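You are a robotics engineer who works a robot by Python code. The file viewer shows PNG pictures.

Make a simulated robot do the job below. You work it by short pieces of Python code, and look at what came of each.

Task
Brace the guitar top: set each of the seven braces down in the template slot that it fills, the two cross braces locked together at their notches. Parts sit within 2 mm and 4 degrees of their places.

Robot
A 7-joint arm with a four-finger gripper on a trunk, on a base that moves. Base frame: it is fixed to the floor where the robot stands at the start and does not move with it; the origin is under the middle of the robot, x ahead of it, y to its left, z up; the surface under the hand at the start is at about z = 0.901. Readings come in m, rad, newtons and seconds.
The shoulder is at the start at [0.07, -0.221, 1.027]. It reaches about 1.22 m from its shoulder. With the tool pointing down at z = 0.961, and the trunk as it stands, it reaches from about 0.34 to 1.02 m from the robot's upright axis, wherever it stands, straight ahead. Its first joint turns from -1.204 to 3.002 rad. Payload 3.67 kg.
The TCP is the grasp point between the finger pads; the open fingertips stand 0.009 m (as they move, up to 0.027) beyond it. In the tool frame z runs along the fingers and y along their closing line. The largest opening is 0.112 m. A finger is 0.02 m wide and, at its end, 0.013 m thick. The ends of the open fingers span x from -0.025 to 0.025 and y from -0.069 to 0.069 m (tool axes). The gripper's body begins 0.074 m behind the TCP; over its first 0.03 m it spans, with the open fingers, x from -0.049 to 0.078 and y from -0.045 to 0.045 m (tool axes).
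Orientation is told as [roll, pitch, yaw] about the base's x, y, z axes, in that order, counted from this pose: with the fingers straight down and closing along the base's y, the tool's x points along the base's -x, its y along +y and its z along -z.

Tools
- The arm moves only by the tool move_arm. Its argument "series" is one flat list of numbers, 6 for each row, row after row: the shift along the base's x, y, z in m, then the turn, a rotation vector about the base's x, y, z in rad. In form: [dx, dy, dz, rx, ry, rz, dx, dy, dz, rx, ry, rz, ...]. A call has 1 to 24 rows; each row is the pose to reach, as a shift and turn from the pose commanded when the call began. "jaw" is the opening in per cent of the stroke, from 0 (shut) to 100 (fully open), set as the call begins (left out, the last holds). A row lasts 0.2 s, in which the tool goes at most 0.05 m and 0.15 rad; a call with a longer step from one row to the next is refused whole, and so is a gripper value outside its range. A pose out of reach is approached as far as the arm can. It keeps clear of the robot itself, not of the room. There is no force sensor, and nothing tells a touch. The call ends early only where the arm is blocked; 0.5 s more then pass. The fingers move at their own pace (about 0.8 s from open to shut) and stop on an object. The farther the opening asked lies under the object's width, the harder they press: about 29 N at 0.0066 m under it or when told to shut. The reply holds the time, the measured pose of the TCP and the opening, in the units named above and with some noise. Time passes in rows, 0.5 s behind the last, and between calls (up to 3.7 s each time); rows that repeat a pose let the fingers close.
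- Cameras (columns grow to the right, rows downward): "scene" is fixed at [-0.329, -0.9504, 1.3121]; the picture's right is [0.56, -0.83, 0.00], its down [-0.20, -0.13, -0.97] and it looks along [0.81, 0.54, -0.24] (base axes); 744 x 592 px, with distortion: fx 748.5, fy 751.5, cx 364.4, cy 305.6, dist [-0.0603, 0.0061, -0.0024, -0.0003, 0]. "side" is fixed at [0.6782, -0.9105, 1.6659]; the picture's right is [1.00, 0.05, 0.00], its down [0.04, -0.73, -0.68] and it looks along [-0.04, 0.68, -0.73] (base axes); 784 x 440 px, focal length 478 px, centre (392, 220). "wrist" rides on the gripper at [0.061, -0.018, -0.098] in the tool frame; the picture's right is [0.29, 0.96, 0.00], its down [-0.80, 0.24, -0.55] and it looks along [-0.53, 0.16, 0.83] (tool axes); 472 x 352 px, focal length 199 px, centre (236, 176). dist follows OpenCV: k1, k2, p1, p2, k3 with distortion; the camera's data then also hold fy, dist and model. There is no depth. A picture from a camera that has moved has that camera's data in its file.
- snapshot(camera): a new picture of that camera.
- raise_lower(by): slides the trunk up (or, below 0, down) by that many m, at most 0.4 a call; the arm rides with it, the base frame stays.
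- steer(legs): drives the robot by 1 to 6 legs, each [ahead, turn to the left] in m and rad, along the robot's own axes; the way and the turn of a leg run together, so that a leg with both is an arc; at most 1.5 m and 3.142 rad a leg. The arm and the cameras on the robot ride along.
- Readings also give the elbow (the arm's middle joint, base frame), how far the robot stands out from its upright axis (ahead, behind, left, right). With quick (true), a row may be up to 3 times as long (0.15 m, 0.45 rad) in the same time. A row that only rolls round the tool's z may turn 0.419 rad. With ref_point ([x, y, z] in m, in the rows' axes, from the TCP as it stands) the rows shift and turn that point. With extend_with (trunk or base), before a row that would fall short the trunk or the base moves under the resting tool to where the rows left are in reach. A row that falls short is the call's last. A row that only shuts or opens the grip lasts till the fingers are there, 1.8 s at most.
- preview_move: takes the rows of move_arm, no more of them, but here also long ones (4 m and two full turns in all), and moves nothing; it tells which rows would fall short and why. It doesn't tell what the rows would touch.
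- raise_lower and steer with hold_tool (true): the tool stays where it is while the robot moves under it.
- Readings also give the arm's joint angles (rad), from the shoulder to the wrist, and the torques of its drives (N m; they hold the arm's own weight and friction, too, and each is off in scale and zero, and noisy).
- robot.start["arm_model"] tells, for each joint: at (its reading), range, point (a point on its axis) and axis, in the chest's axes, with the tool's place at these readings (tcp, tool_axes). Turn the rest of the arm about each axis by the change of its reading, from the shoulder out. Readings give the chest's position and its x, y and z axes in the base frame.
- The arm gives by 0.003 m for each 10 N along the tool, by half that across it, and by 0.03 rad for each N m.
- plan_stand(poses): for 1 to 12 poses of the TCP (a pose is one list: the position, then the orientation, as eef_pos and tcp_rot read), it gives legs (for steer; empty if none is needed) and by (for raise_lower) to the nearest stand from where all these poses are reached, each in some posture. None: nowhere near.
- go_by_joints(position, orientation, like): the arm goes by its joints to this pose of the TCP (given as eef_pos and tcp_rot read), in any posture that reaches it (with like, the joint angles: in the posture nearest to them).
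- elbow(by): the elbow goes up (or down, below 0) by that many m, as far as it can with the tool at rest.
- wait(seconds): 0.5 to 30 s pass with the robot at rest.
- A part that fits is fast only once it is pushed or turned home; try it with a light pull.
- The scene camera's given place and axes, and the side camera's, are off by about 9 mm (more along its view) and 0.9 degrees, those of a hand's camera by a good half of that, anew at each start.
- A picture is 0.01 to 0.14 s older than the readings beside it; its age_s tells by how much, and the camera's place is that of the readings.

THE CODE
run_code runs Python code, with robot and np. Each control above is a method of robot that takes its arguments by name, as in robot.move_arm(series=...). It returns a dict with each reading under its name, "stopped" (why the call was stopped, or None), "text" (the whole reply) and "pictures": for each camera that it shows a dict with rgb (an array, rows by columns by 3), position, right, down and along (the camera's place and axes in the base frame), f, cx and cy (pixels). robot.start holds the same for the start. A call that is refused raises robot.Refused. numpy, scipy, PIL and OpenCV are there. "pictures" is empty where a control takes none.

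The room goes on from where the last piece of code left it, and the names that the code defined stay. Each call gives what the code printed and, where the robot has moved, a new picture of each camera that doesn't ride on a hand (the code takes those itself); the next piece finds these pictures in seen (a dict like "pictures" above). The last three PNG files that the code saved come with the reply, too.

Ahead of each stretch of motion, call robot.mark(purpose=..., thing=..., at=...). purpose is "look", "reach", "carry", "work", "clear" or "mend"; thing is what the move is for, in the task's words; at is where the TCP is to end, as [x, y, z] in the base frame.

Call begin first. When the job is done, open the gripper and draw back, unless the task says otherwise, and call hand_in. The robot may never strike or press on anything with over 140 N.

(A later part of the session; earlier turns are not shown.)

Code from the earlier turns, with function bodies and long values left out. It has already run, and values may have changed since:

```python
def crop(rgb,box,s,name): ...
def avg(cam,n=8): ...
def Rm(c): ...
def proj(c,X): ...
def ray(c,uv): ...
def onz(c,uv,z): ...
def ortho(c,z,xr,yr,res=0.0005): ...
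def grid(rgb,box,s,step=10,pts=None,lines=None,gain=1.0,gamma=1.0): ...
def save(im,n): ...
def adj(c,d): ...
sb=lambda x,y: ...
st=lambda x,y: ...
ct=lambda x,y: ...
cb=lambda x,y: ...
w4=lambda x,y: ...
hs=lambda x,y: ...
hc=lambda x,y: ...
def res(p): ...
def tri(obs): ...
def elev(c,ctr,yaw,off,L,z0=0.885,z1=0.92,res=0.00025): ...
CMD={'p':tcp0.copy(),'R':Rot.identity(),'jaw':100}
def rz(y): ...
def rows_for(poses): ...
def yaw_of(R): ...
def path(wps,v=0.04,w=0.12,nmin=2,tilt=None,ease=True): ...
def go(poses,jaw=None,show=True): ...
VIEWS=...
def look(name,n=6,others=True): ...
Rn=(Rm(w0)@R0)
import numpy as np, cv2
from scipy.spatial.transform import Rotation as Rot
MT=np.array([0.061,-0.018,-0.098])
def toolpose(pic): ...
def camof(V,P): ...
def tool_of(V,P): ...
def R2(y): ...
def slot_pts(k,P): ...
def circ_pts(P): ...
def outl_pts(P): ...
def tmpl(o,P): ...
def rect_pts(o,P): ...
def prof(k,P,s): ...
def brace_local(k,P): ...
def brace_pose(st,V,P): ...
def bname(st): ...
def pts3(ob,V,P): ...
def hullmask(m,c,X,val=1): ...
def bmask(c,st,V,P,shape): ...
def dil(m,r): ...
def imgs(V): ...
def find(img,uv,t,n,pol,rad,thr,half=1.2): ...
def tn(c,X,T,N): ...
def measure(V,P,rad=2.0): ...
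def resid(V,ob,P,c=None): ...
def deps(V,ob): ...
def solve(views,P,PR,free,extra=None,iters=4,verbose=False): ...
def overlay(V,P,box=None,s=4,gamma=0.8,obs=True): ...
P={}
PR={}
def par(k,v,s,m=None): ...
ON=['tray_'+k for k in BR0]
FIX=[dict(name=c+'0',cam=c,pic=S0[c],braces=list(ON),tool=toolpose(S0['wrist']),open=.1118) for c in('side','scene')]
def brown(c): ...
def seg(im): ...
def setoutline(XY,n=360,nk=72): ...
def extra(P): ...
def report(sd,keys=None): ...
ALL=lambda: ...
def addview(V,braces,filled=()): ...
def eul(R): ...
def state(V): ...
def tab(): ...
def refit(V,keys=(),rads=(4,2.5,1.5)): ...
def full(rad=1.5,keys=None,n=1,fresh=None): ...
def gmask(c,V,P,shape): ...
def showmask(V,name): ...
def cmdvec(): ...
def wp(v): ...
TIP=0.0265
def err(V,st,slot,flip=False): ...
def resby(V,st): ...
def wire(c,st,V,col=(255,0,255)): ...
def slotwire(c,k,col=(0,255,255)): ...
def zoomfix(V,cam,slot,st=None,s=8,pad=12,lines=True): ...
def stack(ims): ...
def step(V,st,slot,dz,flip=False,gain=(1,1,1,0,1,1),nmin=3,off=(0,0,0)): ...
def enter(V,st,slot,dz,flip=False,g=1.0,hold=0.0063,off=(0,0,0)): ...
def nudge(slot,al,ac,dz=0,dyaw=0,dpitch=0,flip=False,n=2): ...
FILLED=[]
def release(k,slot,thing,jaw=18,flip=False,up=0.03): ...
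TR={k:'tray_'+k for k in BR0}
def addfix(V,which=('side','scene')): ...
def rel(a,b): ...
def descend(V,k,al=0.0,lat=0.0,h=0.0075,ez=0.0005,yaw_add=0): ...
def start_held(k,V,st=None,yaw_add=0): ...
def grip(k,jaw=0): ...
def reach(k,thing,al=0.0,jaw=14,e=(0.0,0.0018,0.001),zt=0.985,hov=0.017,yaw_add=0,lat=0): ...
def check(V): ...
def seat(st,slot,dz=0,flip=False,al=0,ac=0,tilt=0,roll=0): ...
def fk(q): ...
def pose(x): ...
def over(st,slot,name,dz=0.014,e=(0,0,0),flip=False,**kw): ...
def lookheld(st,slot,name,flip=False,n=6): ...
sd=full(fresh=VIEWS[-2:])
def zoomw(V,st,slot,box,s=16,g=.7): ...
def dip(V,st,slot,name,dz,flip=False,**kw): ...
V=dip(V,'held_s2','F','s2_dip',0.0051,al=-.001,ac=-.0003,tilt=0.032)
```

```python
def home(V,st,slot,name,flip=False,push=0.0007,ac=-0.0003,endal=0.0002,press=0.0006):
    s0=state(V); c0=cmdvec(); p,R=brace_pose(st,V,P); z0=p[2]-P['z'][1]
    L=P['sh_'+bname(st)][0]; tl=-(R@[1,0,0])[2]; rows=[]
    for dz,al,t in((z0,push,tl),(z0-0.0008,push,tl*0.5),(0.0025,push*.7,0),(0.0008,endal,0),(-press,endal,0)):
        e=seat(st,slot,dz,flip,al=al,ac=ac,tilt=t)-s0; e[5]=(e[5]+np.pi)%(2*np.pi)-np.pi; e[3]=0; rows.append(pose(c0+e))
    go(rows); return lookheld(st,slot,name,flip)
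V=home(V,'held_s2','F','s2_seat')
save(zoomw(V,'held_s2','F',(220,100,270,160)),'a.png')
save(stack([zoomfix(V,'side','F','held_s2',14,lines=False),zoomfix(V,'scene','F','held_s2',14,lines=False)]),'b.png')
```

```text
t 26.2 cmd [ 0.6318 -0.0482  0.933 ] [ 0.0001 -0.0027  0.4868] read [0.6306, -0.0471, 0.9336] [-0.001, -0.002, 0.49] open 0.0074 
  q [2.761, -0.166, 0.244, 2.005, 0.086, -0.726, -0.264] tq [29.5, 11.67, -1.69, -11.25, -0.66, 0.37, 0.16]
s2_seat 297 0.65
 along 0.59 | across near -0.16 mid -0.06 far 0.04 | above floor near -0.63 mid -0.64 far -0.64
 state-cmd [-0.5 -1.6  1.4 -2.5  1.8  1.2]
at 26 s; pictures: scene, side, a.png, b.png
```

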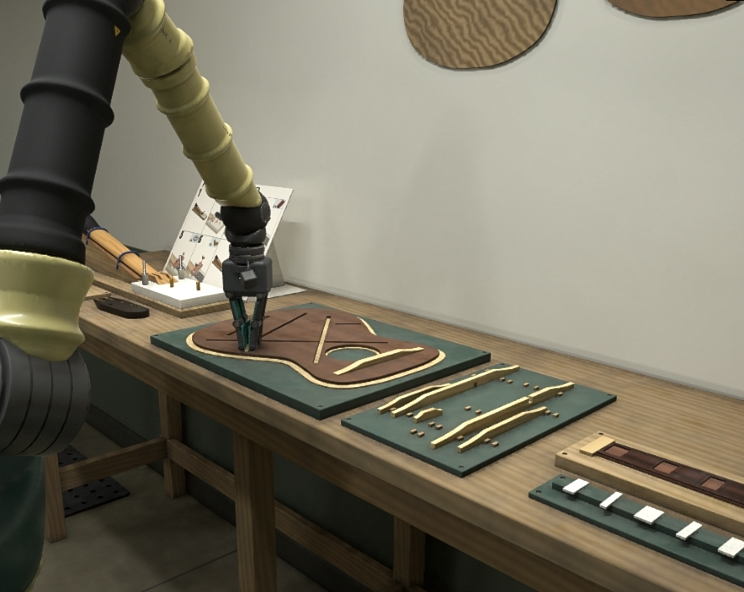

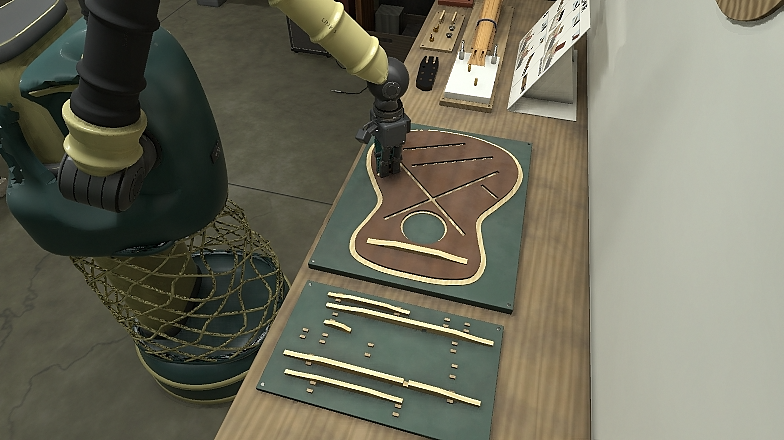

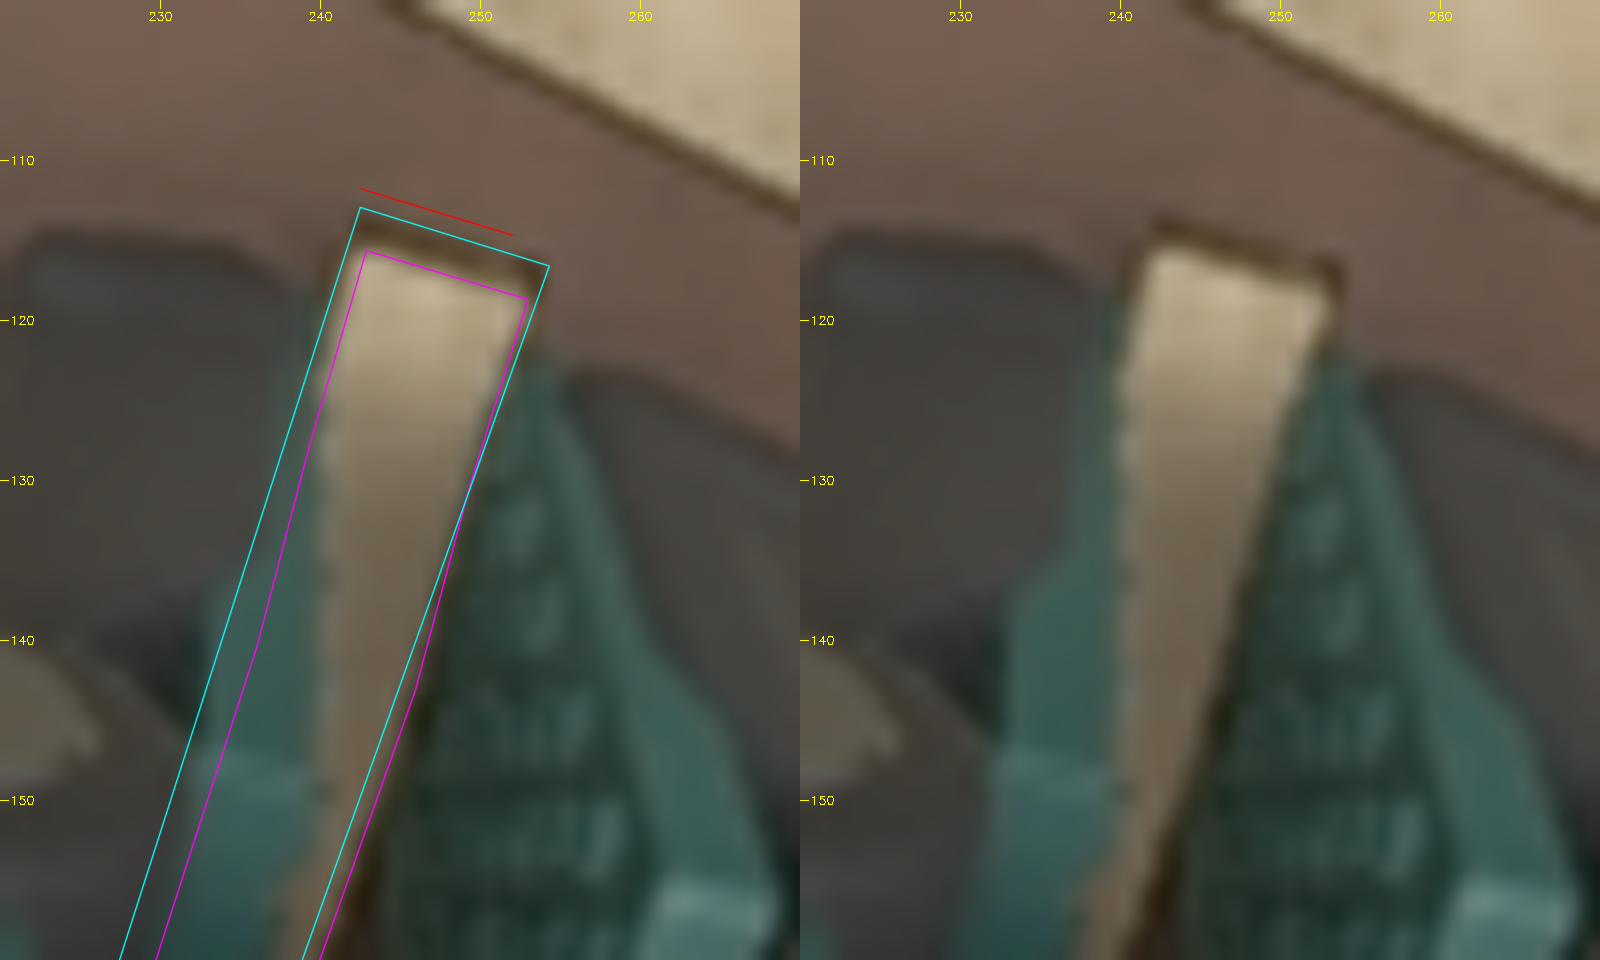

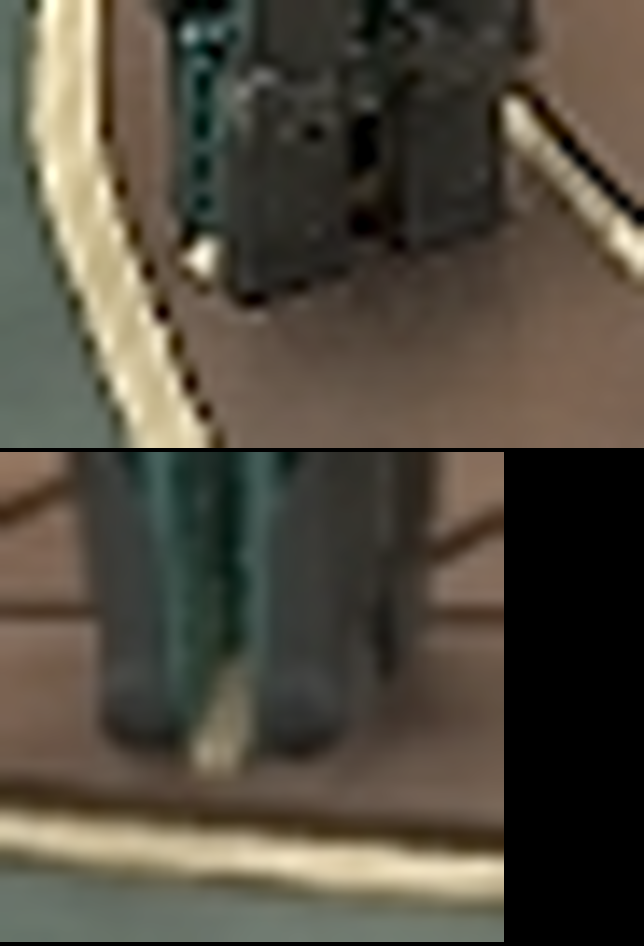

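```python
def release(k,slot,thing,jaw=14,flip=False,up=0.03):
    c0=cmdvec(); a=c0.copy(); a[2]+=up
    robot.mark(purpose='clear',thing=thing,at=[float(x) for x in a[:3]])
    P0=(c0[:3],CMD['R'])
    r=go([P0,P0]+[(c0[:3]+[0,0,up*f],CMD['R']) for f in(0.15,0.55,1)],jaw=jaw)
    s=P['slot_'+slot]; par('set_'+k,[s[0],s[1],s[2]-(np.pi if flip else 0),0,0,0],[.002,.002,.02,.002,.01,.01])
    ON.append('set_'+k); FILLED.append(slot)
    V=look(k+'_off'); addview(V,ON,FILLED); refit(V); sd=refit(V,['set_'+k],rads=(2,1.5)); err(V,'set_'+k,slot,flip); return V
def traycheck(V):
    F=addfix(V,('side',))[0]; FIX.pop(); measure(F,P,1.5); check(F); return F
V=release('s2','F','short finger brace')
save(zoomw(V,'set_s2','F',(205,85,265,175),10),'a.png')
F=traycheck(V)
n1=sum(len(o['i']) for o in F['obs'] if o['o']==TR['s1'])
if n1>20:
    V=reach('s1','second short finger brace',e=(0,.0025,.001))
    sd=full(fresh=VIEWS[-4:]); report(sd,['z','tray_s1','sh_s1','set_s2'])
    save(overlay(V,P),'b.png')
```

```text
t 27.9 cmd [ 0.6318 -0.0482  0.963 ] [ 0.0001 -0.0027  0.4868] read [0.6325, -0.0475, 0.9639] [0.0, -0.002, 0.49] open 0.0155 
  q [2.798, -0.154, 0.248, 1.983, 0.08, -0.785, -0.26] tq [30.38, 11.45, -1.15, -12.57, -0.41, 0.28, 0.2]
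s2_off 390 0.57
s2_off 390 0.52
 along 0.68 | across near -0.43 mid -0.27 far -0.11 | above floor near -0.34 mid -0.34 far -0.33
{'tray_M': 112, 'tray_B_2': 222, 'tray_s1': 30, 'tray_A': 170, 'tray_L': 106, 'set_W': 110, 'set_s2': 2}
t 31.2 cmd [ 0.561  -0.4648  0.9399] [ 0.      0.     -0.3038] read [0.5588, -0.4646, 0.9395] [-0.001, 0.004, -0.303] open 0.0155 
  q [2.831, 0.143, -0.442, 2.098, 0.01, -0.705, -0.166] tq [27.36, -9.67, -0.16, -11.49, -0.45, 0.29, 0.24]
s1_hov 451 0.57
state-cmd [-0.0012  0.0011  0.0007 -0.0002  0.0058  0.0001]
{'tray_M': 25, 'tray_B_2': 14, 'tray_s1': 15, 'tray_A': 94, 'tray_L': 121, 'set_W': 50, 'set_s2': 0}
[('start', 1277, 0.6), ('W_way', 1137, 0.69), ('W_hov', 533, 0.52), ('W_down', 455, 0.51), ('W_grip', 426, 0.48), ('W_over', 611, 0.55), ('W_low', 562, 0.65), ('W_in', 558, 0.68), ('W_in2', 550, 0.69), ('W_in3', 542, 0.73), ('W_seat', 529, 0.79), ('W_off', 734, 0.47), ('s2_hov', 597, 0.5), ('s2_down', 515, 0.62), ('s2_grip', 497, 0.51), ('s2_way', 428, 0.64), ('s2_over', 318, 0.47), ('s2_dip', 302, 0.57), ('s2_seat', 297, 0.6), ('s2_off', 390, 0.48), ('s1_hov', 451, 0.52), ('side0', 1421, 0.19), ('scene0', 1534, 0.31), ('side_s2_hov', 678, 0.2), ('scene_s2_hov', 1312, 0.3)]
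z [0.9066 0.9011 0.8977 0.8898] +- [0.33 0.33 0.33 0.33]
tray_s1 [ 0.5608 -0.4625 -0.303 ] +- [0.29 0.27 2.52]
sh_s1 [0.0521 0.0068 0.0139 0.0085 0.0147] +- [0.19 0.05 0.19 0.18 0.46]
set_s2 [ 0.6307 -0.0497  0.4879 -0.0002 -0.0012 -0.0001] +- [0.39 0.5  4.83 1.68 9.52 9.93]
at 31 s; pictures: scene, side, a.png, b.png
```

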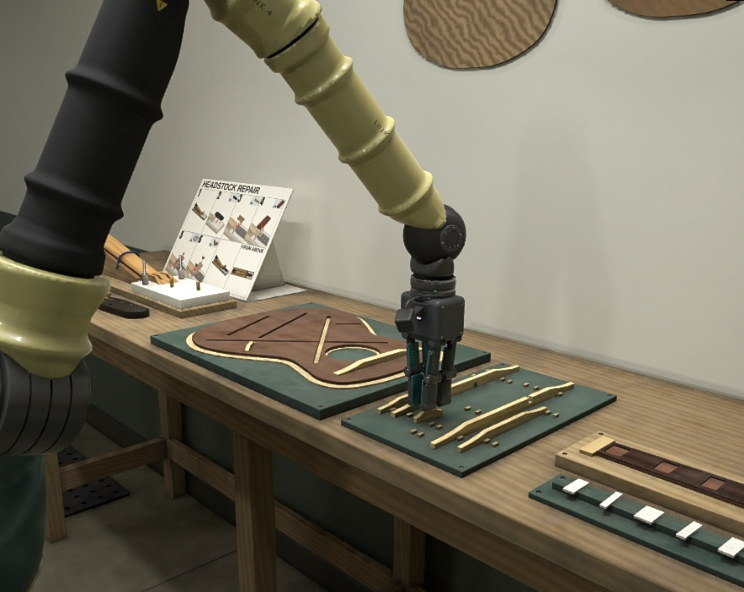

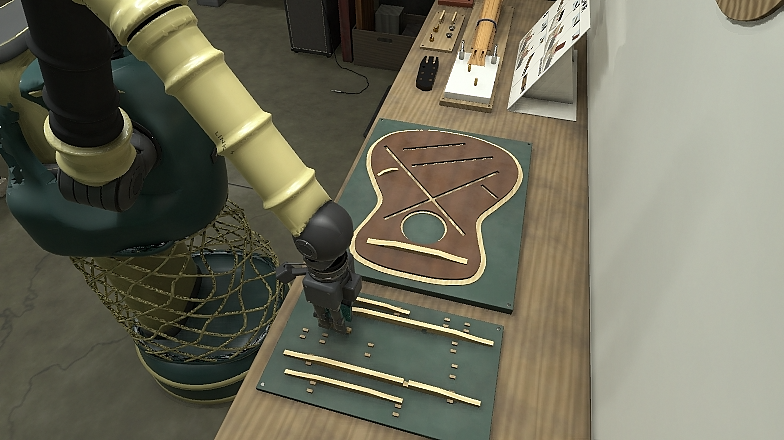

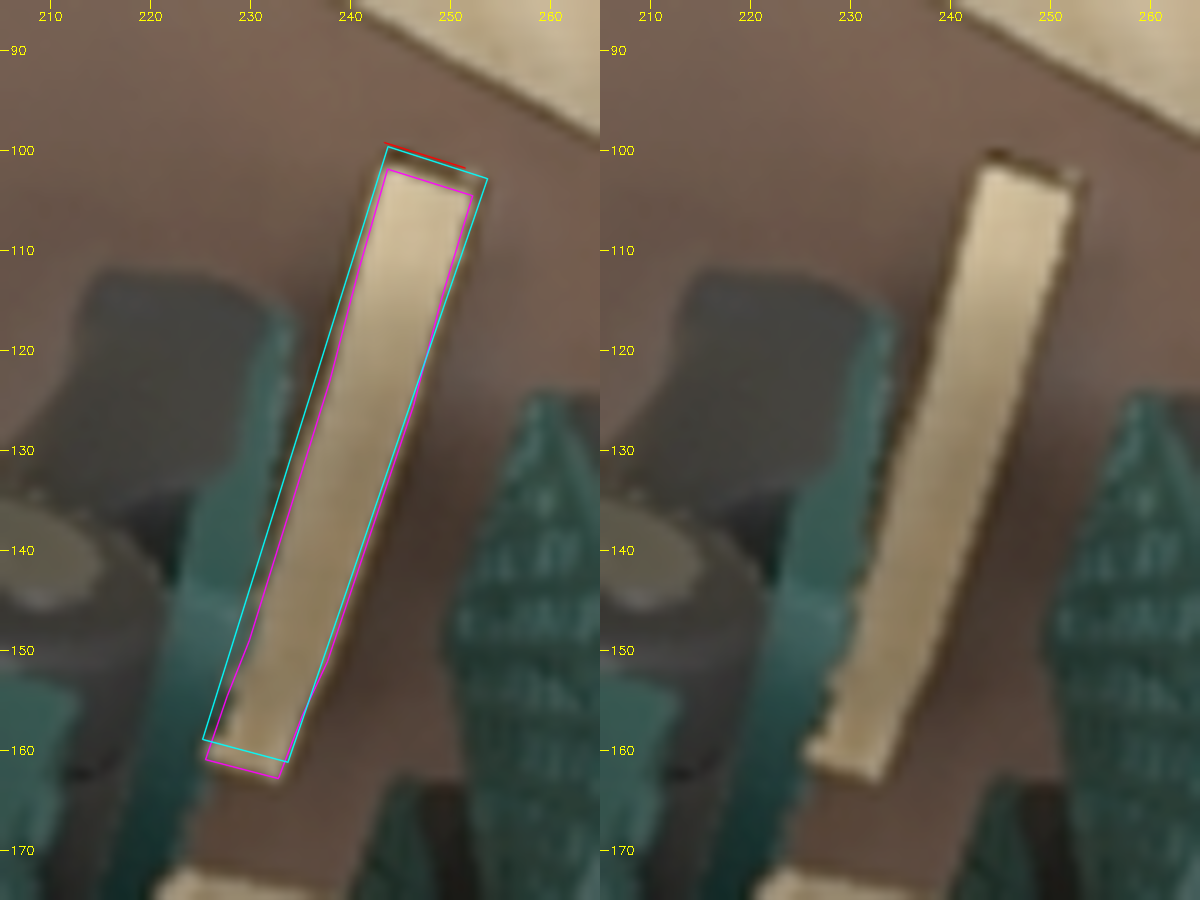

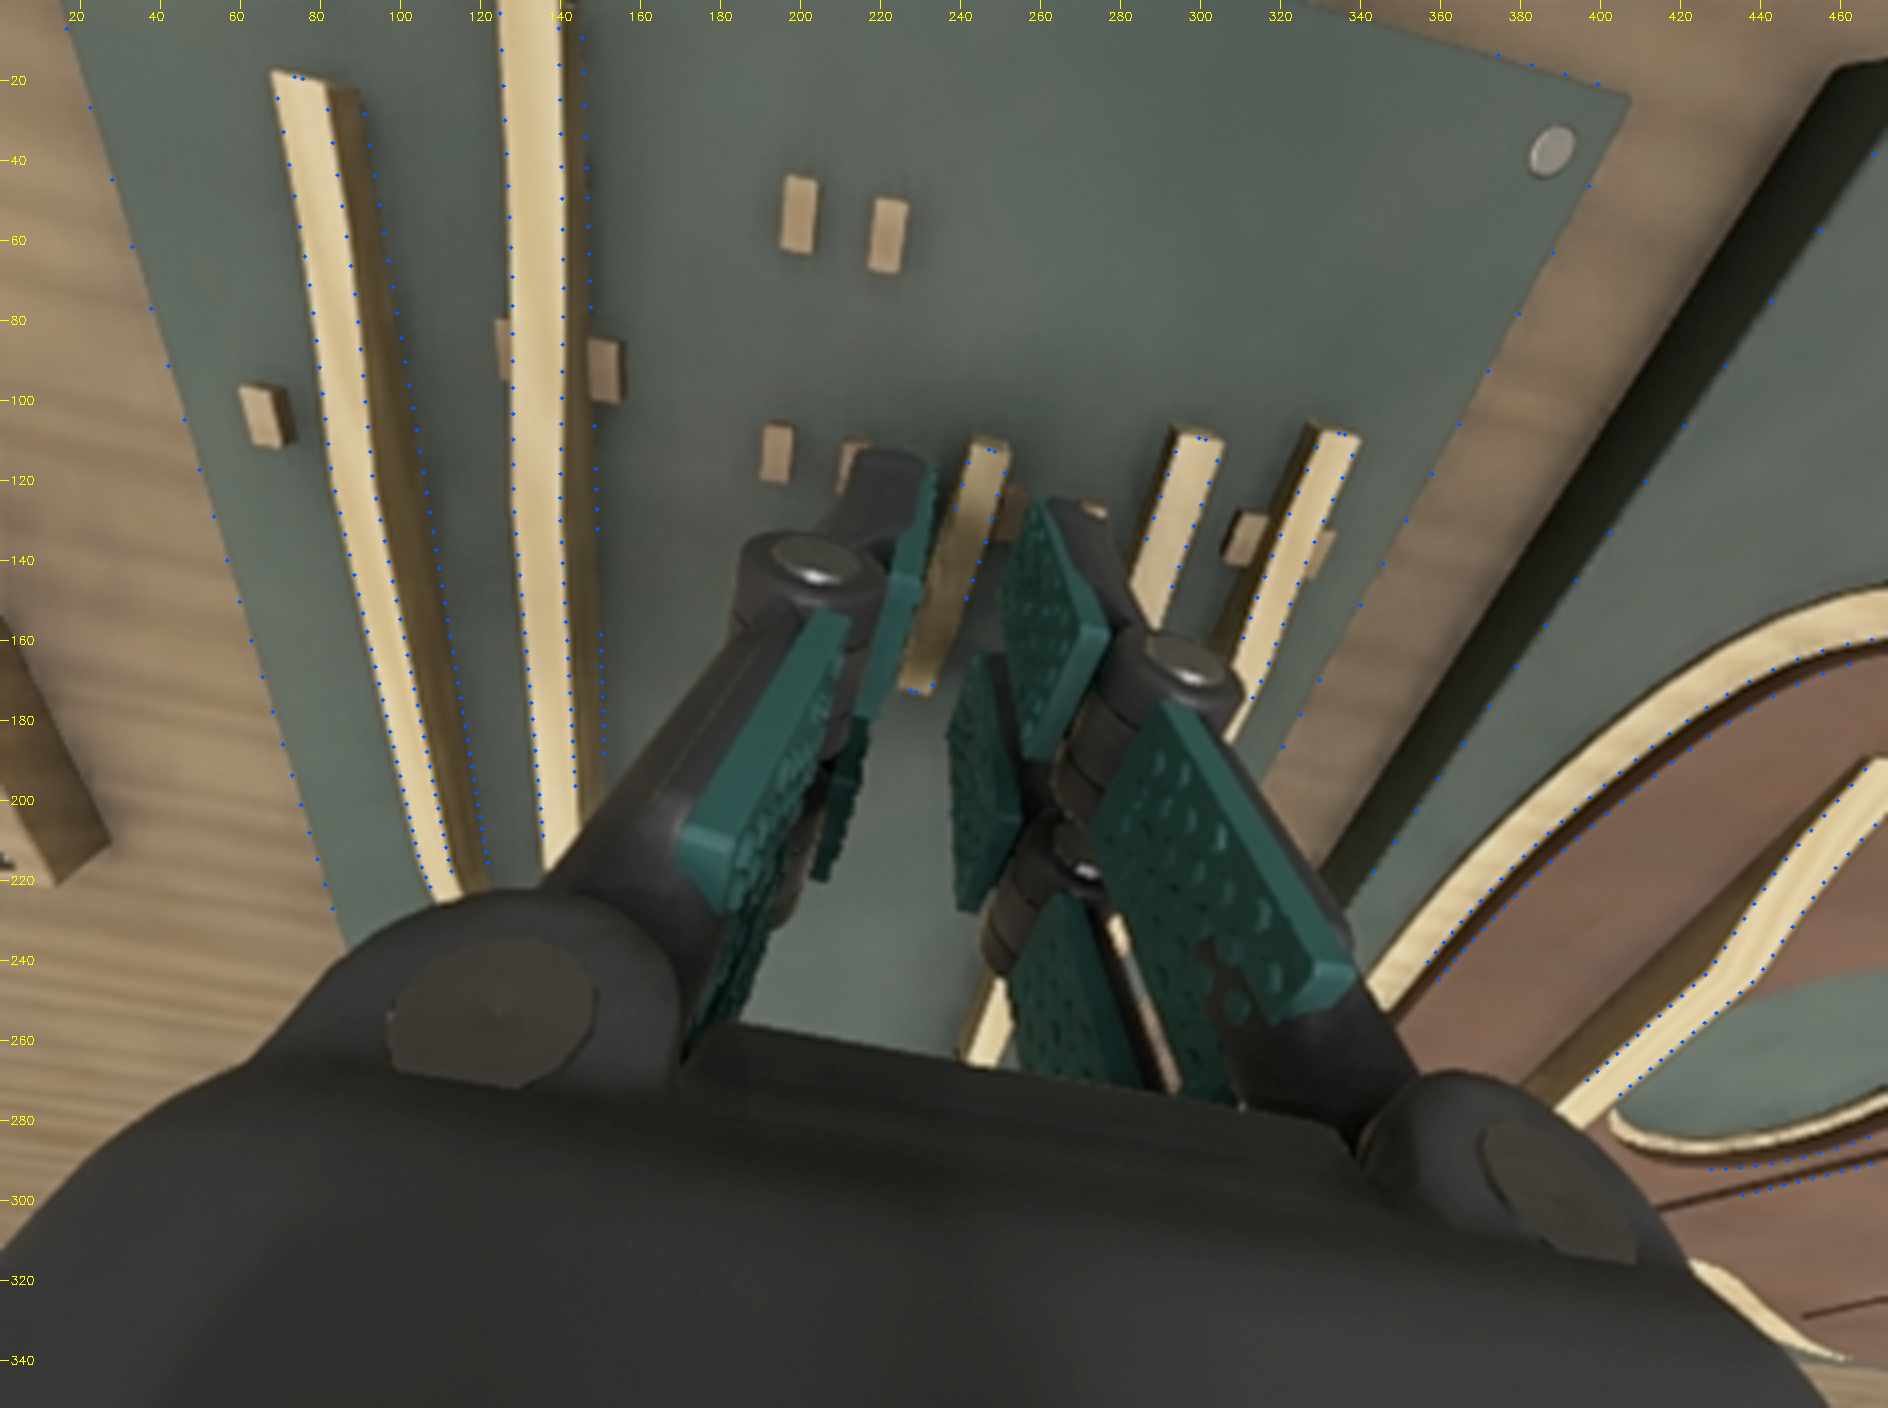

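```python
V=descend(V,'s1',lat=-0.0009)
s=state(V); q=P['tray_s1']; o=R2(q[2]).T@(s[:3]-np.r_[q[:2],P['z'][3]+TIP]); print(o)
if abs(o[1])<0.0016 and 0.0068<o[2]<0.009:
    V=grip('s1',jaw=1); print(state(V)-state(VIEWS[-2]))
    save(zoomw(V,'held_s1','G',(220,100,270,160)),'a.png')
```

```text
step [  0.9   0.5 -17.3   0.1  -2.9   0.8]
t 32.3 cmd [ 0.5619 -0.4643  0.9226] [ 0.0001 -0.0029 -0.303 ] read [0.5623, -0.4638, 0.9235] [0.003, -0.003, -0.305] open 0.0155 
  q [2.805, 0.154, -0.435, 2.103, 0.014, -0.667, -0.166] tq [27.64, -9.89, -0.3, -11.38, -0.43, 0.28, 0.2]
s1_down 408 0.58
off target (along,across,z,roll,pitch,yaw) [ 2.49  0.82  0.84  1.07 -0.79 -1.29]
[ 0.0025 -0.0001  0.0078]
t 32.9 cmd [ 0.5619 -0.4643  0.9226] [ 0.0001 -0.0029 -0.303 ] read [0.5619, -0.4634, 0.9235] [0.003, -0.003, -0.305] open 0.0073 
  q [2.805, 0.154, -0.433, 2.105, 0.014, -0.667, -0.164] tq [27.3, -9.22, -0.07, -11.06, -0.4, 0.2, 0.21]
s1_grip 397 0.57
as it lay [ 0.002  -0.0002  0.0342 -0.0013  0.0007  0.0013]
s1_grip 399 0.57
held_s1 [ 0.0022  0.0002  0.0343  0.      0.0006 -0.002 ] +- [0.16 0.5  0.3  8.   1.99 4.  ]
[-0.0004  0.0004 -0.0001  0.0003  0.0001  0.    ]
at 33 s; pictures: scene, side, a.png
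```

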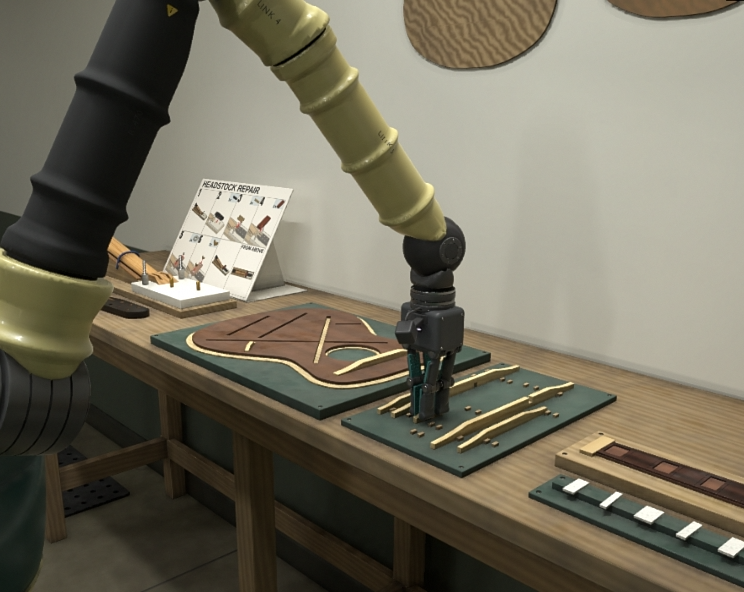

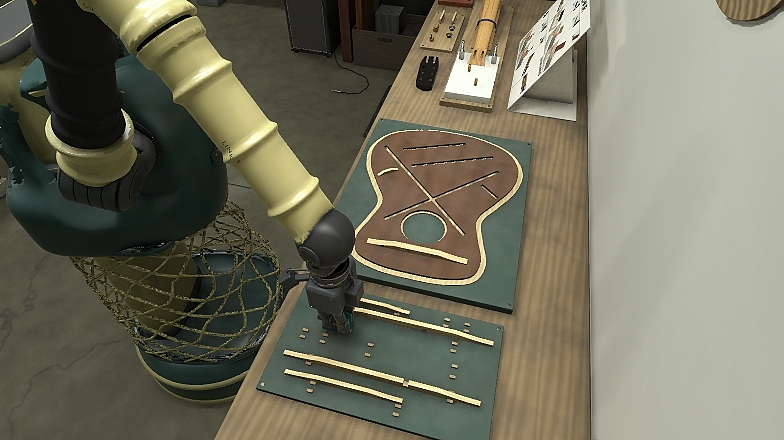

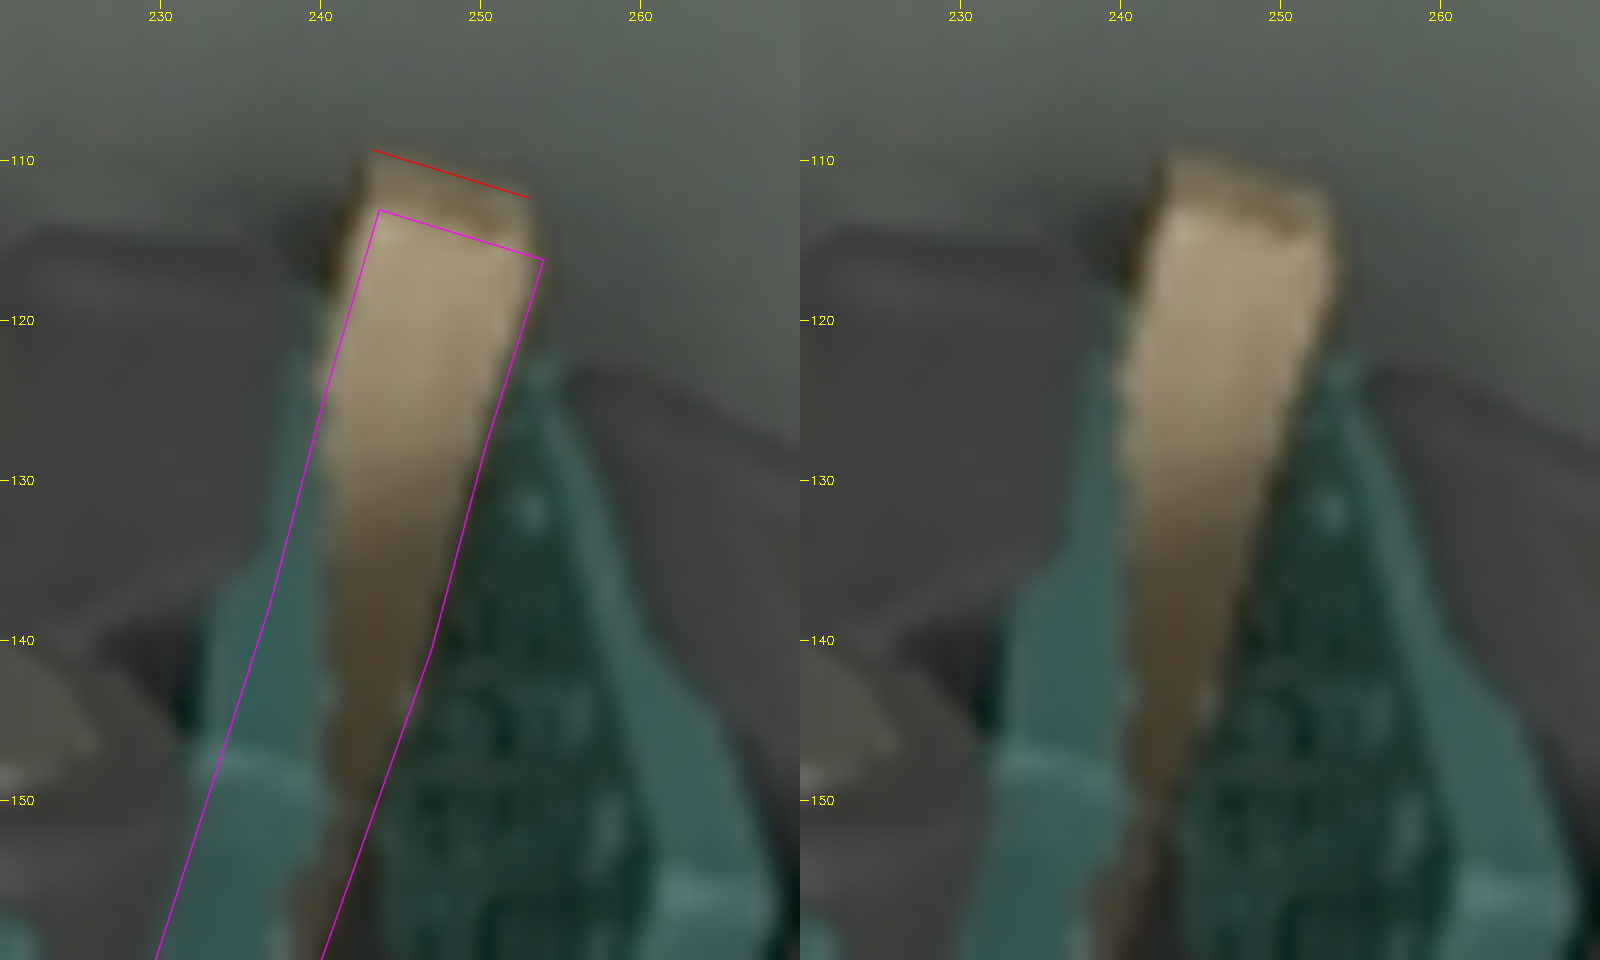

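```python
P['held_s1'][1]=0.0; PR['held_s1'][0][1]=0.0
T=seat('held_s1','G',0.017,al=-.001,tilt=0.03); print(T)
robot.mark(purpose='carry',thing='second short finger brace',at=[float(x) for x in seat('held_s1','G')[:3]])
c0=cmdvec(); a=c0.copy(); a[2]+=0.03; a[:2]+=[.001,.001]
w_=T.copy(); w_[:2]+=(c0[:2]-T[:2])*0.19; w_[2]=0.982; w_[5]+=0.05
b=(c0+w_)/2; b[2]=0.99
r=go(path([wp(a),wp(b),wp(w_)],v=0.042))
V=look('s1_way'); addview(V,ON+['held_s1'],FILLED); refit(V); check(V)
sd=full(fresh=VIEWS[-3:],rad=2.5); sd=full(fresh=VIEWS[-3:]); report(sd,['z','slot_G','slot_M','slot_L','slot_XA','slot_XB','held_s1']); print(state(V)-cmdvec())
save(overlay(V,P),'a.png')
```

```text
[ 0.8686 -0.104   0.9523  0.0001  0.0294 -0.9181]
t 36.1 cmd [ 0.8103 -0.1725  0.982 ] [ 0.0001  0.0294 -0.8681] read [0.8109, -0.1729, 0.9809] [0.0, 0.028, -0.868] open 0.0073 
  q [2.531, -0.211, -0.147, 1.55, 0.325, -1.038, 0.695] tq [42.19, 7.24, -4.77, -14.37, -0.33, 0.22, 0.19]
s1_way 573 1.2
{'tray_M': 0, 'tray_B_2': 60, 'tray_A': 8, 'tray_L': 0, 'set_W': 69, 'set_s2': 0, 'held_s1': 2}
[('start', 1277, 0.61), ('W_way', 1137, 0.7), ('W_hov', 533, 0.53), ('W_down', 455, 0.5), ('W_grip', 426, 0.48), ('W_over', 611, 0.56), ('W_low', 562, 0.67), ('W_in', 558, 0.68), ('W_in2', 550, 0.69), ('W_in3', 542, 0.74), ('W_seat', 529, 0.78), ('W_off', 734, 0.46), ('s2_hov', 597, 0.49), ('s2_down', 515, 0.62), ('s2_grip', 497, 0.53), ('s2_way', 428, 0.62), ('s2_over', 318, 0.51), ('s2_dip', 302, 0.6), ('s2_seat', 297, 0.61), ('s2_off', 390, 0.48), ('s1_hov', 451, 0.52), ('s1_down', 408, 0.54), ('s1_grip', 399, 0.52), ('s1_way', 573, 0.89), ('side0', 1421, 0.19), ('scene0', 1534, 0.31), ('side_s2_hov', 678, 0.21), ('scene_s2_hov', 1312, 0.3)]
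[('start', 1277, 0.62), ('W_way', 1137, 0.7), ('W_hov', 533, 0.54), ('W_down', 455, 0.5), ('W_grip', 426, 0.48), ('W_over', 611, 0.57), ('W_low', 562, 0.68), ('W_in', 558, 0.69), ('W_in2', 550, 0.7), ('W_in3', 542, 0.74), ('W_seat', 529, 0.77), ('W_off', 734, 0.46), ('s2_hov', 597, 0.49), ('s2_down', 515, 0.62), ('s2_grip', 497, 0.53), ('s2_way', 428, 0.63), ('s2_over', 318, 0.51), ('s2_dip', 302, 0.6), ('s2_seat', 297, 0.62), ('s2_off', 390, 0.48), ('s1_hov', 451, 0.52), ('s1_down', 408, 0.52), ('s1_grip', 399, 0.52), ('s1_way', 572, 0.84), ('side0', 1421, 0.19), ('scene0', 1534, 0.31), ('side_s2_hov', 678, 0.21), ('scene_s2_hov', 1312, 0.31)]
z [0.9066 0.9012 0.8976 0.8898] +- [0.32 0.32 0.32 0.32]
slot_G [ 0.8669 -0.1024 -0.9236  0.0534  0.0079] +- [0.47 0.58 4.11 1.22 0.13]
slot_M [0.7436 0.0562 0.1901 0.1605 0.008 ] +- [1.05 0.43 4.49 1.71 0.22]
slot_L [0.7882 0.0006 0.2053 0.2045 0.0079] +- [0.88 0.38 1.78 1.66 0.12]
slot_XA [ 0.7105 -0.0934 -1.0047  0.3439  0.0089] +- [0.24 0.28 0.88 0.35 0.05]
slot_XB [ 0.7631 -0.1159  0.5657  0.3139  0.0089] +- [0.24 0.27 0.8  0.29 0.03]
held_s1 [ 0.0022  0.      0.0343  0.      0.0006 -0.002 ] +- [0.2 0.5 0.3 8.  2.  4. ]
[ 0.0001 -0.0006 -0.001   0.0011 -0.0013 -0.0007]
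at 36 s; pictures: scene, side, a.png
```

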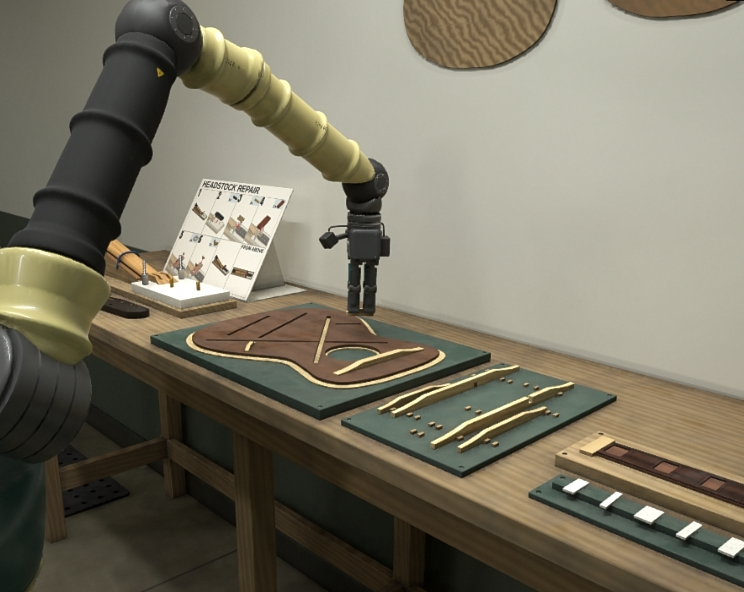

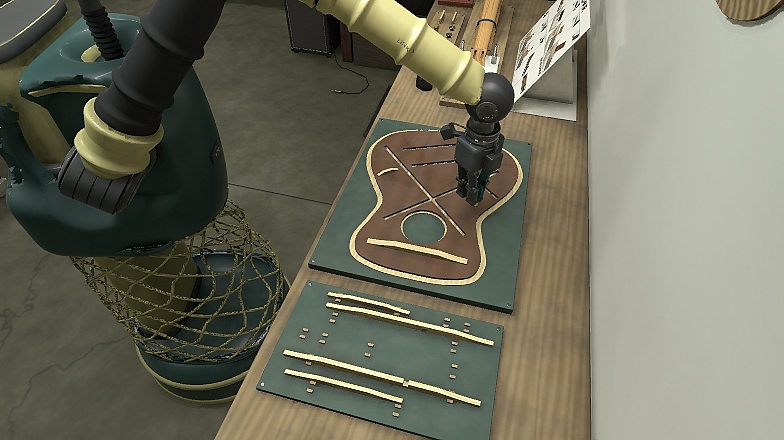

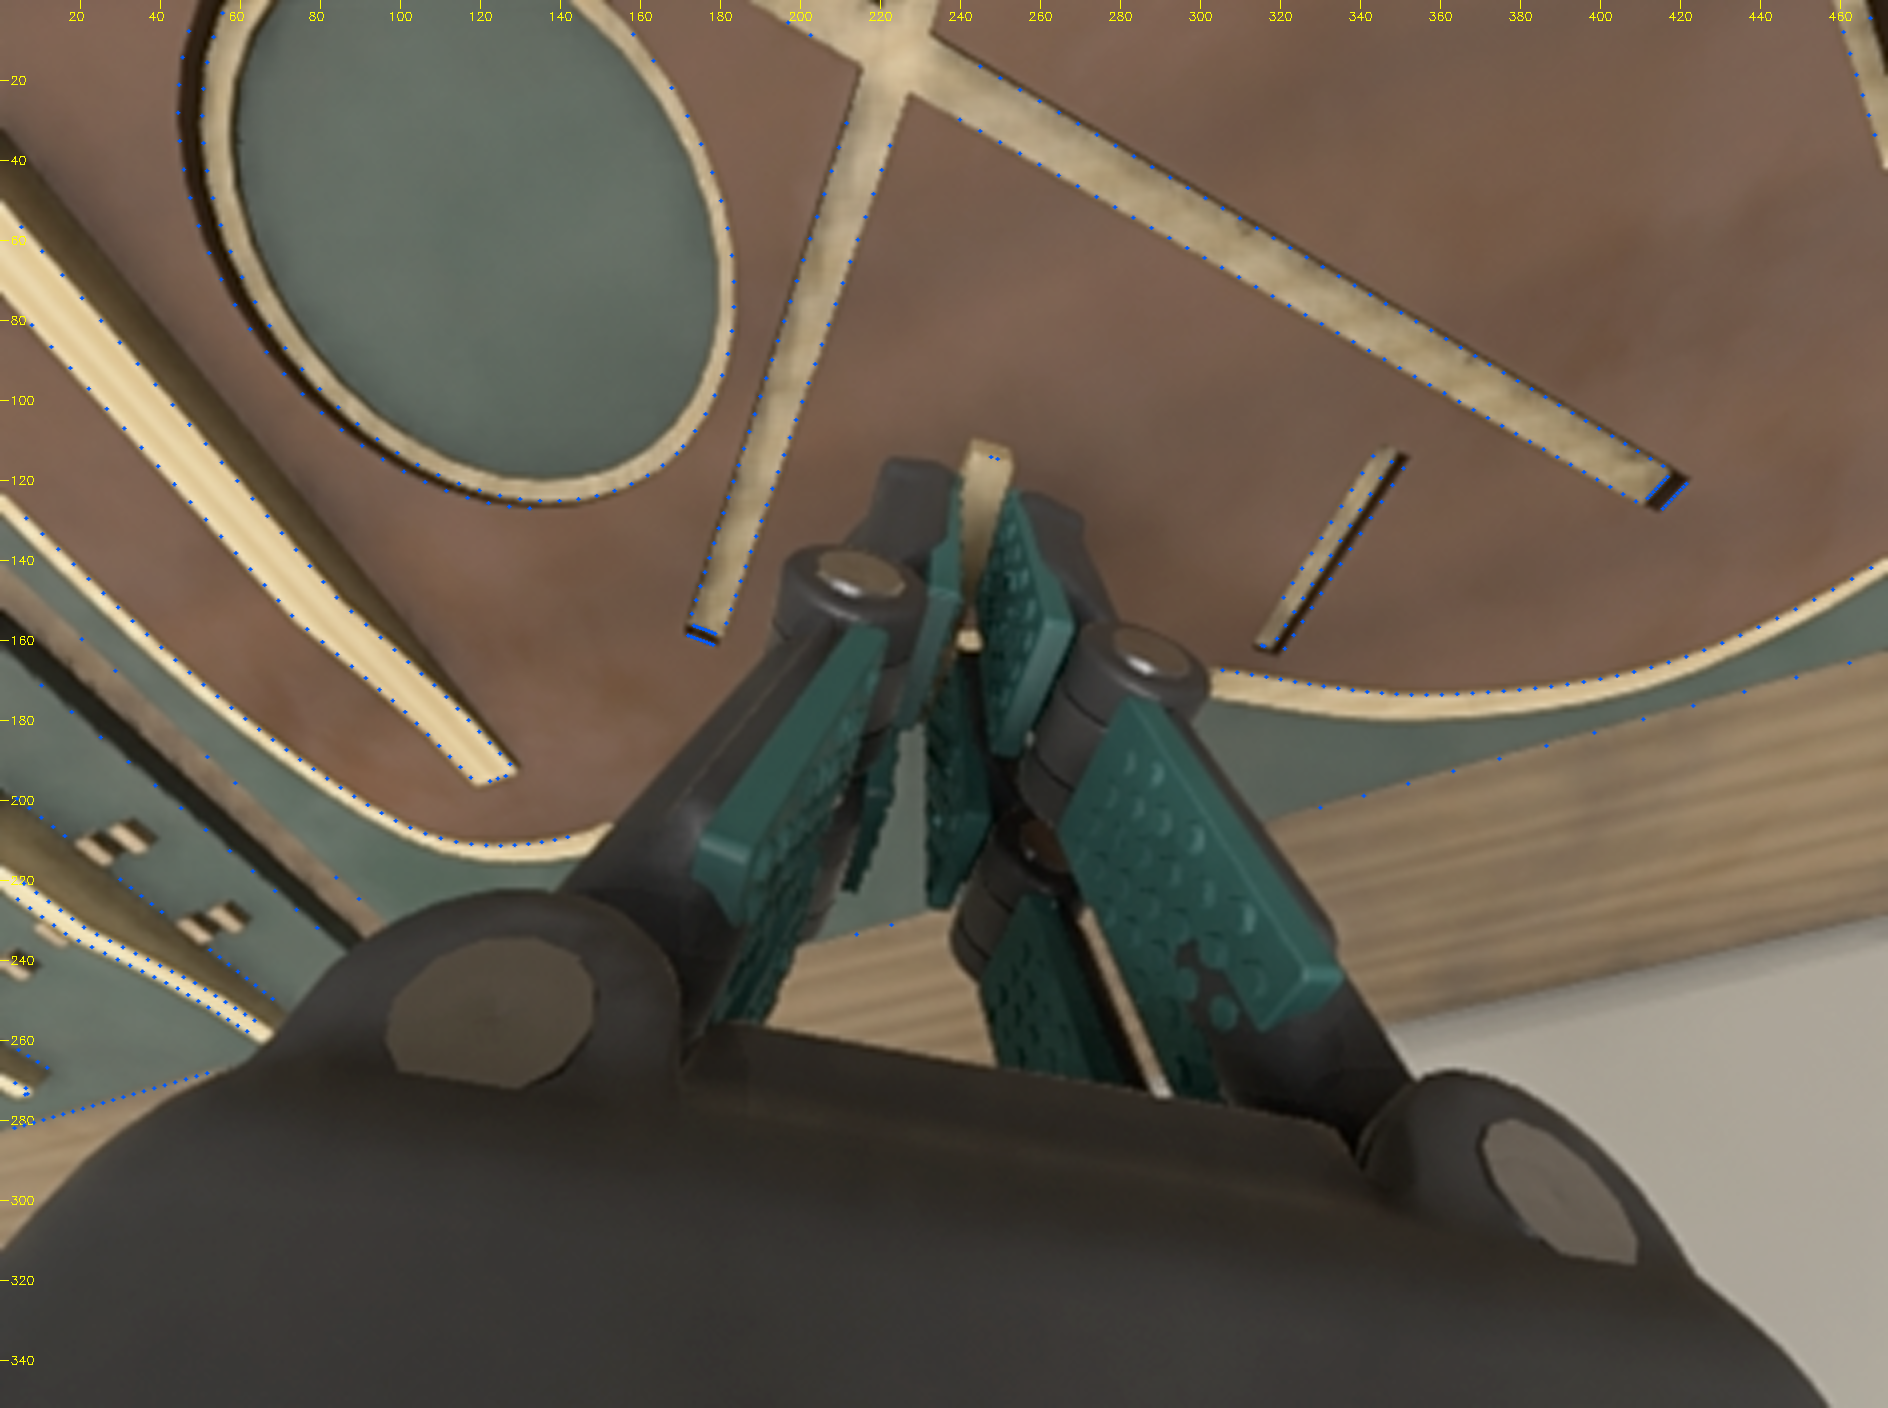

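```python
def camof(V,P):
    pic=V['pic']
    if V['cam']!='wrist': return adj(pic,P['cam_'+V['cam']])
    p,R=tool_of(V,P); he=P['he']
    c=dict(pic); c['position']=p+R@(MT+he[:3]); M=Rn@Rot.from_rotvec(he[3:6]).as_matrix().T@R.T
    c['right'],c['down'],c['along']=M; c['f']=pic['f']+he[6]; c['cx']=pic['cx']+he[7]; c['cy']=pic['cy']+he[8]
    c['dist']=[he[9],0,0,0,0]; return c
P['he']=np.r_[P['he'],0,0,0,0]; PR['he']=(np.zeros(10),np.array([.003]*3+[.005]*3+[.5,.7,.7,.002]))
_extra0=extra
PAIR={'W':'W','XA':'A','XB':'B','L':'L','M':'M','F':'s2','G':'s1'}
def extra(P):
    r=list(_extra0(P))
    for s,k in PAIR.items(): r+=[(P['slot_'+s][3]-P['sh_'+k][0]-0.0012)/0.0003,(P['slot_'+s][4]-P['sh_'+k][1]-0.0012)/0.0002]
    return np.array(r)
# thin out near-identical views
DROP=['W_low','W_in','W_in2','W_in3','W_grip','s2_grip','s2_dip','s1_grip']
ALL=lambda:[V for V in VIEWS if V['name'] not in DROP]+FIX
sd=full(fresh=[]); sd=full(); report(sd,['z','he','bias_wrist','slot_G','slot_XA','sh_A','slot_XB','sh_B','set_W','slot_W','held_s1','held_W'])
```

```text
[('start', 1277, 0.6), ('W_way', 1137, 0.69), ('W_hov', 533, 0.51), ('W_down', 455, 0.52), ('W_over', 611, 0.61), ('W_seat', 529, 0.85), ('W_off', 734, 0.5), ('s2_hov', 597, 0.49), ('s2_down', 515, 0.61), ('s2_way', 428, 0.63), ('s2_over', 318, 0.54), ('s2_seat', 297, 0.64), ('s2_off', 390, 0.49), ('s1_hov', 451, 0.53), ('s1_down', 408, 0.54), ('s1_way', 572, 0.81), ('side0', 1421, 0.19), ('scene0', 1534, 0.31), ('side_s2_hov', 678, 0.21), ('scene_s2_hov', 1312, 0.3)]
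[('start', 1278, 0.6), ('W_way', 1132, 0.68), ('W_hov', 533, 0.5), ('W_down', 458, 0.52), ('W_over', 614, 0.64), ('W_seat', 529, 0.84), ('W_off', 739, 0.5), ('s2_hov', 593, 0.49), ('s2_down', 518, 0.61), ('s2_way', 431, 0.63), ('s2_over', 319, 0.54), ('s2_seat', 298, 0.68), ('s2_off', 389, 0.49), ('s1_hov', 451, 0.52), ('s1_down', 408, 0.55), ('s1_way', 571, 0.79), ('side0', 1419, 0.19), ('scene0', 1494, 0.3), ('side_s2_hov', 679, 0.21), ('scene_s2_hov', 1272, 0.29)]
z [0.9067 0.9013 0.8978 0.8899] +- [0.36 0.36 0.37 0.37]
he [-0.0001  0.0003 -0.0009  0.0024  0.0056  0.0022 -0.0967  0.0055 -0.0204 -0.0001] +- [  0.25   0.22   0.37   0.71   1.14   1.02 300.82 132.26 234.19   0.2 ]
bias_wrist [-0.0675 -0.1281  0.2236  0.2416  0.3028 -0.1313 -0.5067] +- [22.22 33.72 34.16 27.4  28.99 76.94 60.37]
slot_G [ 0.8668 -0.1024 -0.9235  0.0534  0.0079] +- [0.34 0.38 4.18 0.33 0.11]
slot_XA [ 0.7104 -0.0934 -1.0045  0.3437  0.0089] +- [0.25 0.3  0.96 0.35 0.05]
sh_A [0.3425 0.0077 0.0171 0.0084 0.0695] +- [0.42 0.03 0.09 0.11 0.54]
slot_XB [ 0.7631 -0.116   0.566   0.3136  0.0089] +- [0.26 0.29 0.91 0.32 0.04]
sh_B [0.3126 0.0078 0.017  0.0084 0.0695] +- [0.39 0.04 0.07 0.1  0.34]
set_W [ 0.7015 -0.2887 -0.2186 -0.0008  0.0073  0.    ] +- [0.28 0.24 1.06 0.1  2.72 0.76]
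slot_W [ 0.7013 -0.2885 -0.2198  0.2096  0.0141] +- [0.24 0.23 1.12 0.26 0.08]
held_s1 [ 0.0022  0.      0.0343  0.      0.0006 -0.002 ] +- [0.21 0.5  0.3  8.   2.   4.  ]
held_W [ 0.0001 -0.0001  0.0358  0.0093  0.0024 -0.0015] +- [0.53 0.21 0.26 6.15 1.93 1.18]
at 36 s; pictures: none, as the robot has not moved
```

```python
V=over('held_s1','G','s1_over',dz=0.013,e=(0,-.0003,.0008),al=-.001,tilt=0.035)
sd=full(fresh=VIEWS[-1:]); report(sd,['slot_G','held_s1']); err(V,'held_s1','G')
save(overlay(V,P),'a.png'); save(zoomw(V,'held_s1','G',(220,100,270,160)),'b.png')
```

```text
t 38.0 cmd [ 0.8682 -0.104   0.9477] [ 0.0001  0.0344 -0.9215] read [0.8667, -0.1033, 0.9491] [0.002, 0.034, -0.919] open 0.0073 
  q [2.407, -0.199, -0.035, 1.367, 0.232, -1.061, 0.909] tq [45.76, 9.27, -3.79, -14.4, -0.41, 0.25, 0.24]
s1_over 354 1.02
 along -1.94 | across near -1.71 mid -1.67 far -1.62 | above floor near 14.49 mid 13.53 far 12.56
 state-cmd [-1.9 -0.6  1.3  0.9  2.1  1.9]
[('start', 1278, 0.59), ('W_way', 1132, 0.68), ('W_hov', 533, 0.51), ('W_down', 458, 0.53), ('W_over', 614, 0.65), ('W_seat', 529, 0.83), ('W_off', 739, 0.51), ('s2_hov', 593, 0.48), ('s2_down', 518, 0.62), ('s2_way', 431, 0.6), ('s2_over', 319, 0.53), ('s2_seat', 298, 0.66), ('s2_off', 389, 0.5), ('s1_hov', 451, 0.52), ('s1_down', 408, 0.55), ('s1_way', 571, 0.75), ('s1_over', 354, 0.84), ('side0', 1419, 0.18), ('scene0', 1494, 0.3), ('side_s2_hov', 679, 0.2), ('scene_s2_hov', 1272, 0.29)]
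slot_G [ 0.8668 -0.1023 -0.9234  0.0534  0.0079] +- [0.32 0.35 4.18 0.33 0.11]
held_s1 [ 0.0021  0.      0.0343  0.      0.0006 -0.002 ] +- [0.2 0.5 0.3 8.  2.  4. ]
 along -1.90 | across near -1.76 mid -1.70 far -1.65 | above floor near 14.56 mid 13.61 far 12.65
at 38 s; pictures: scene, side, a.png, b.png
```

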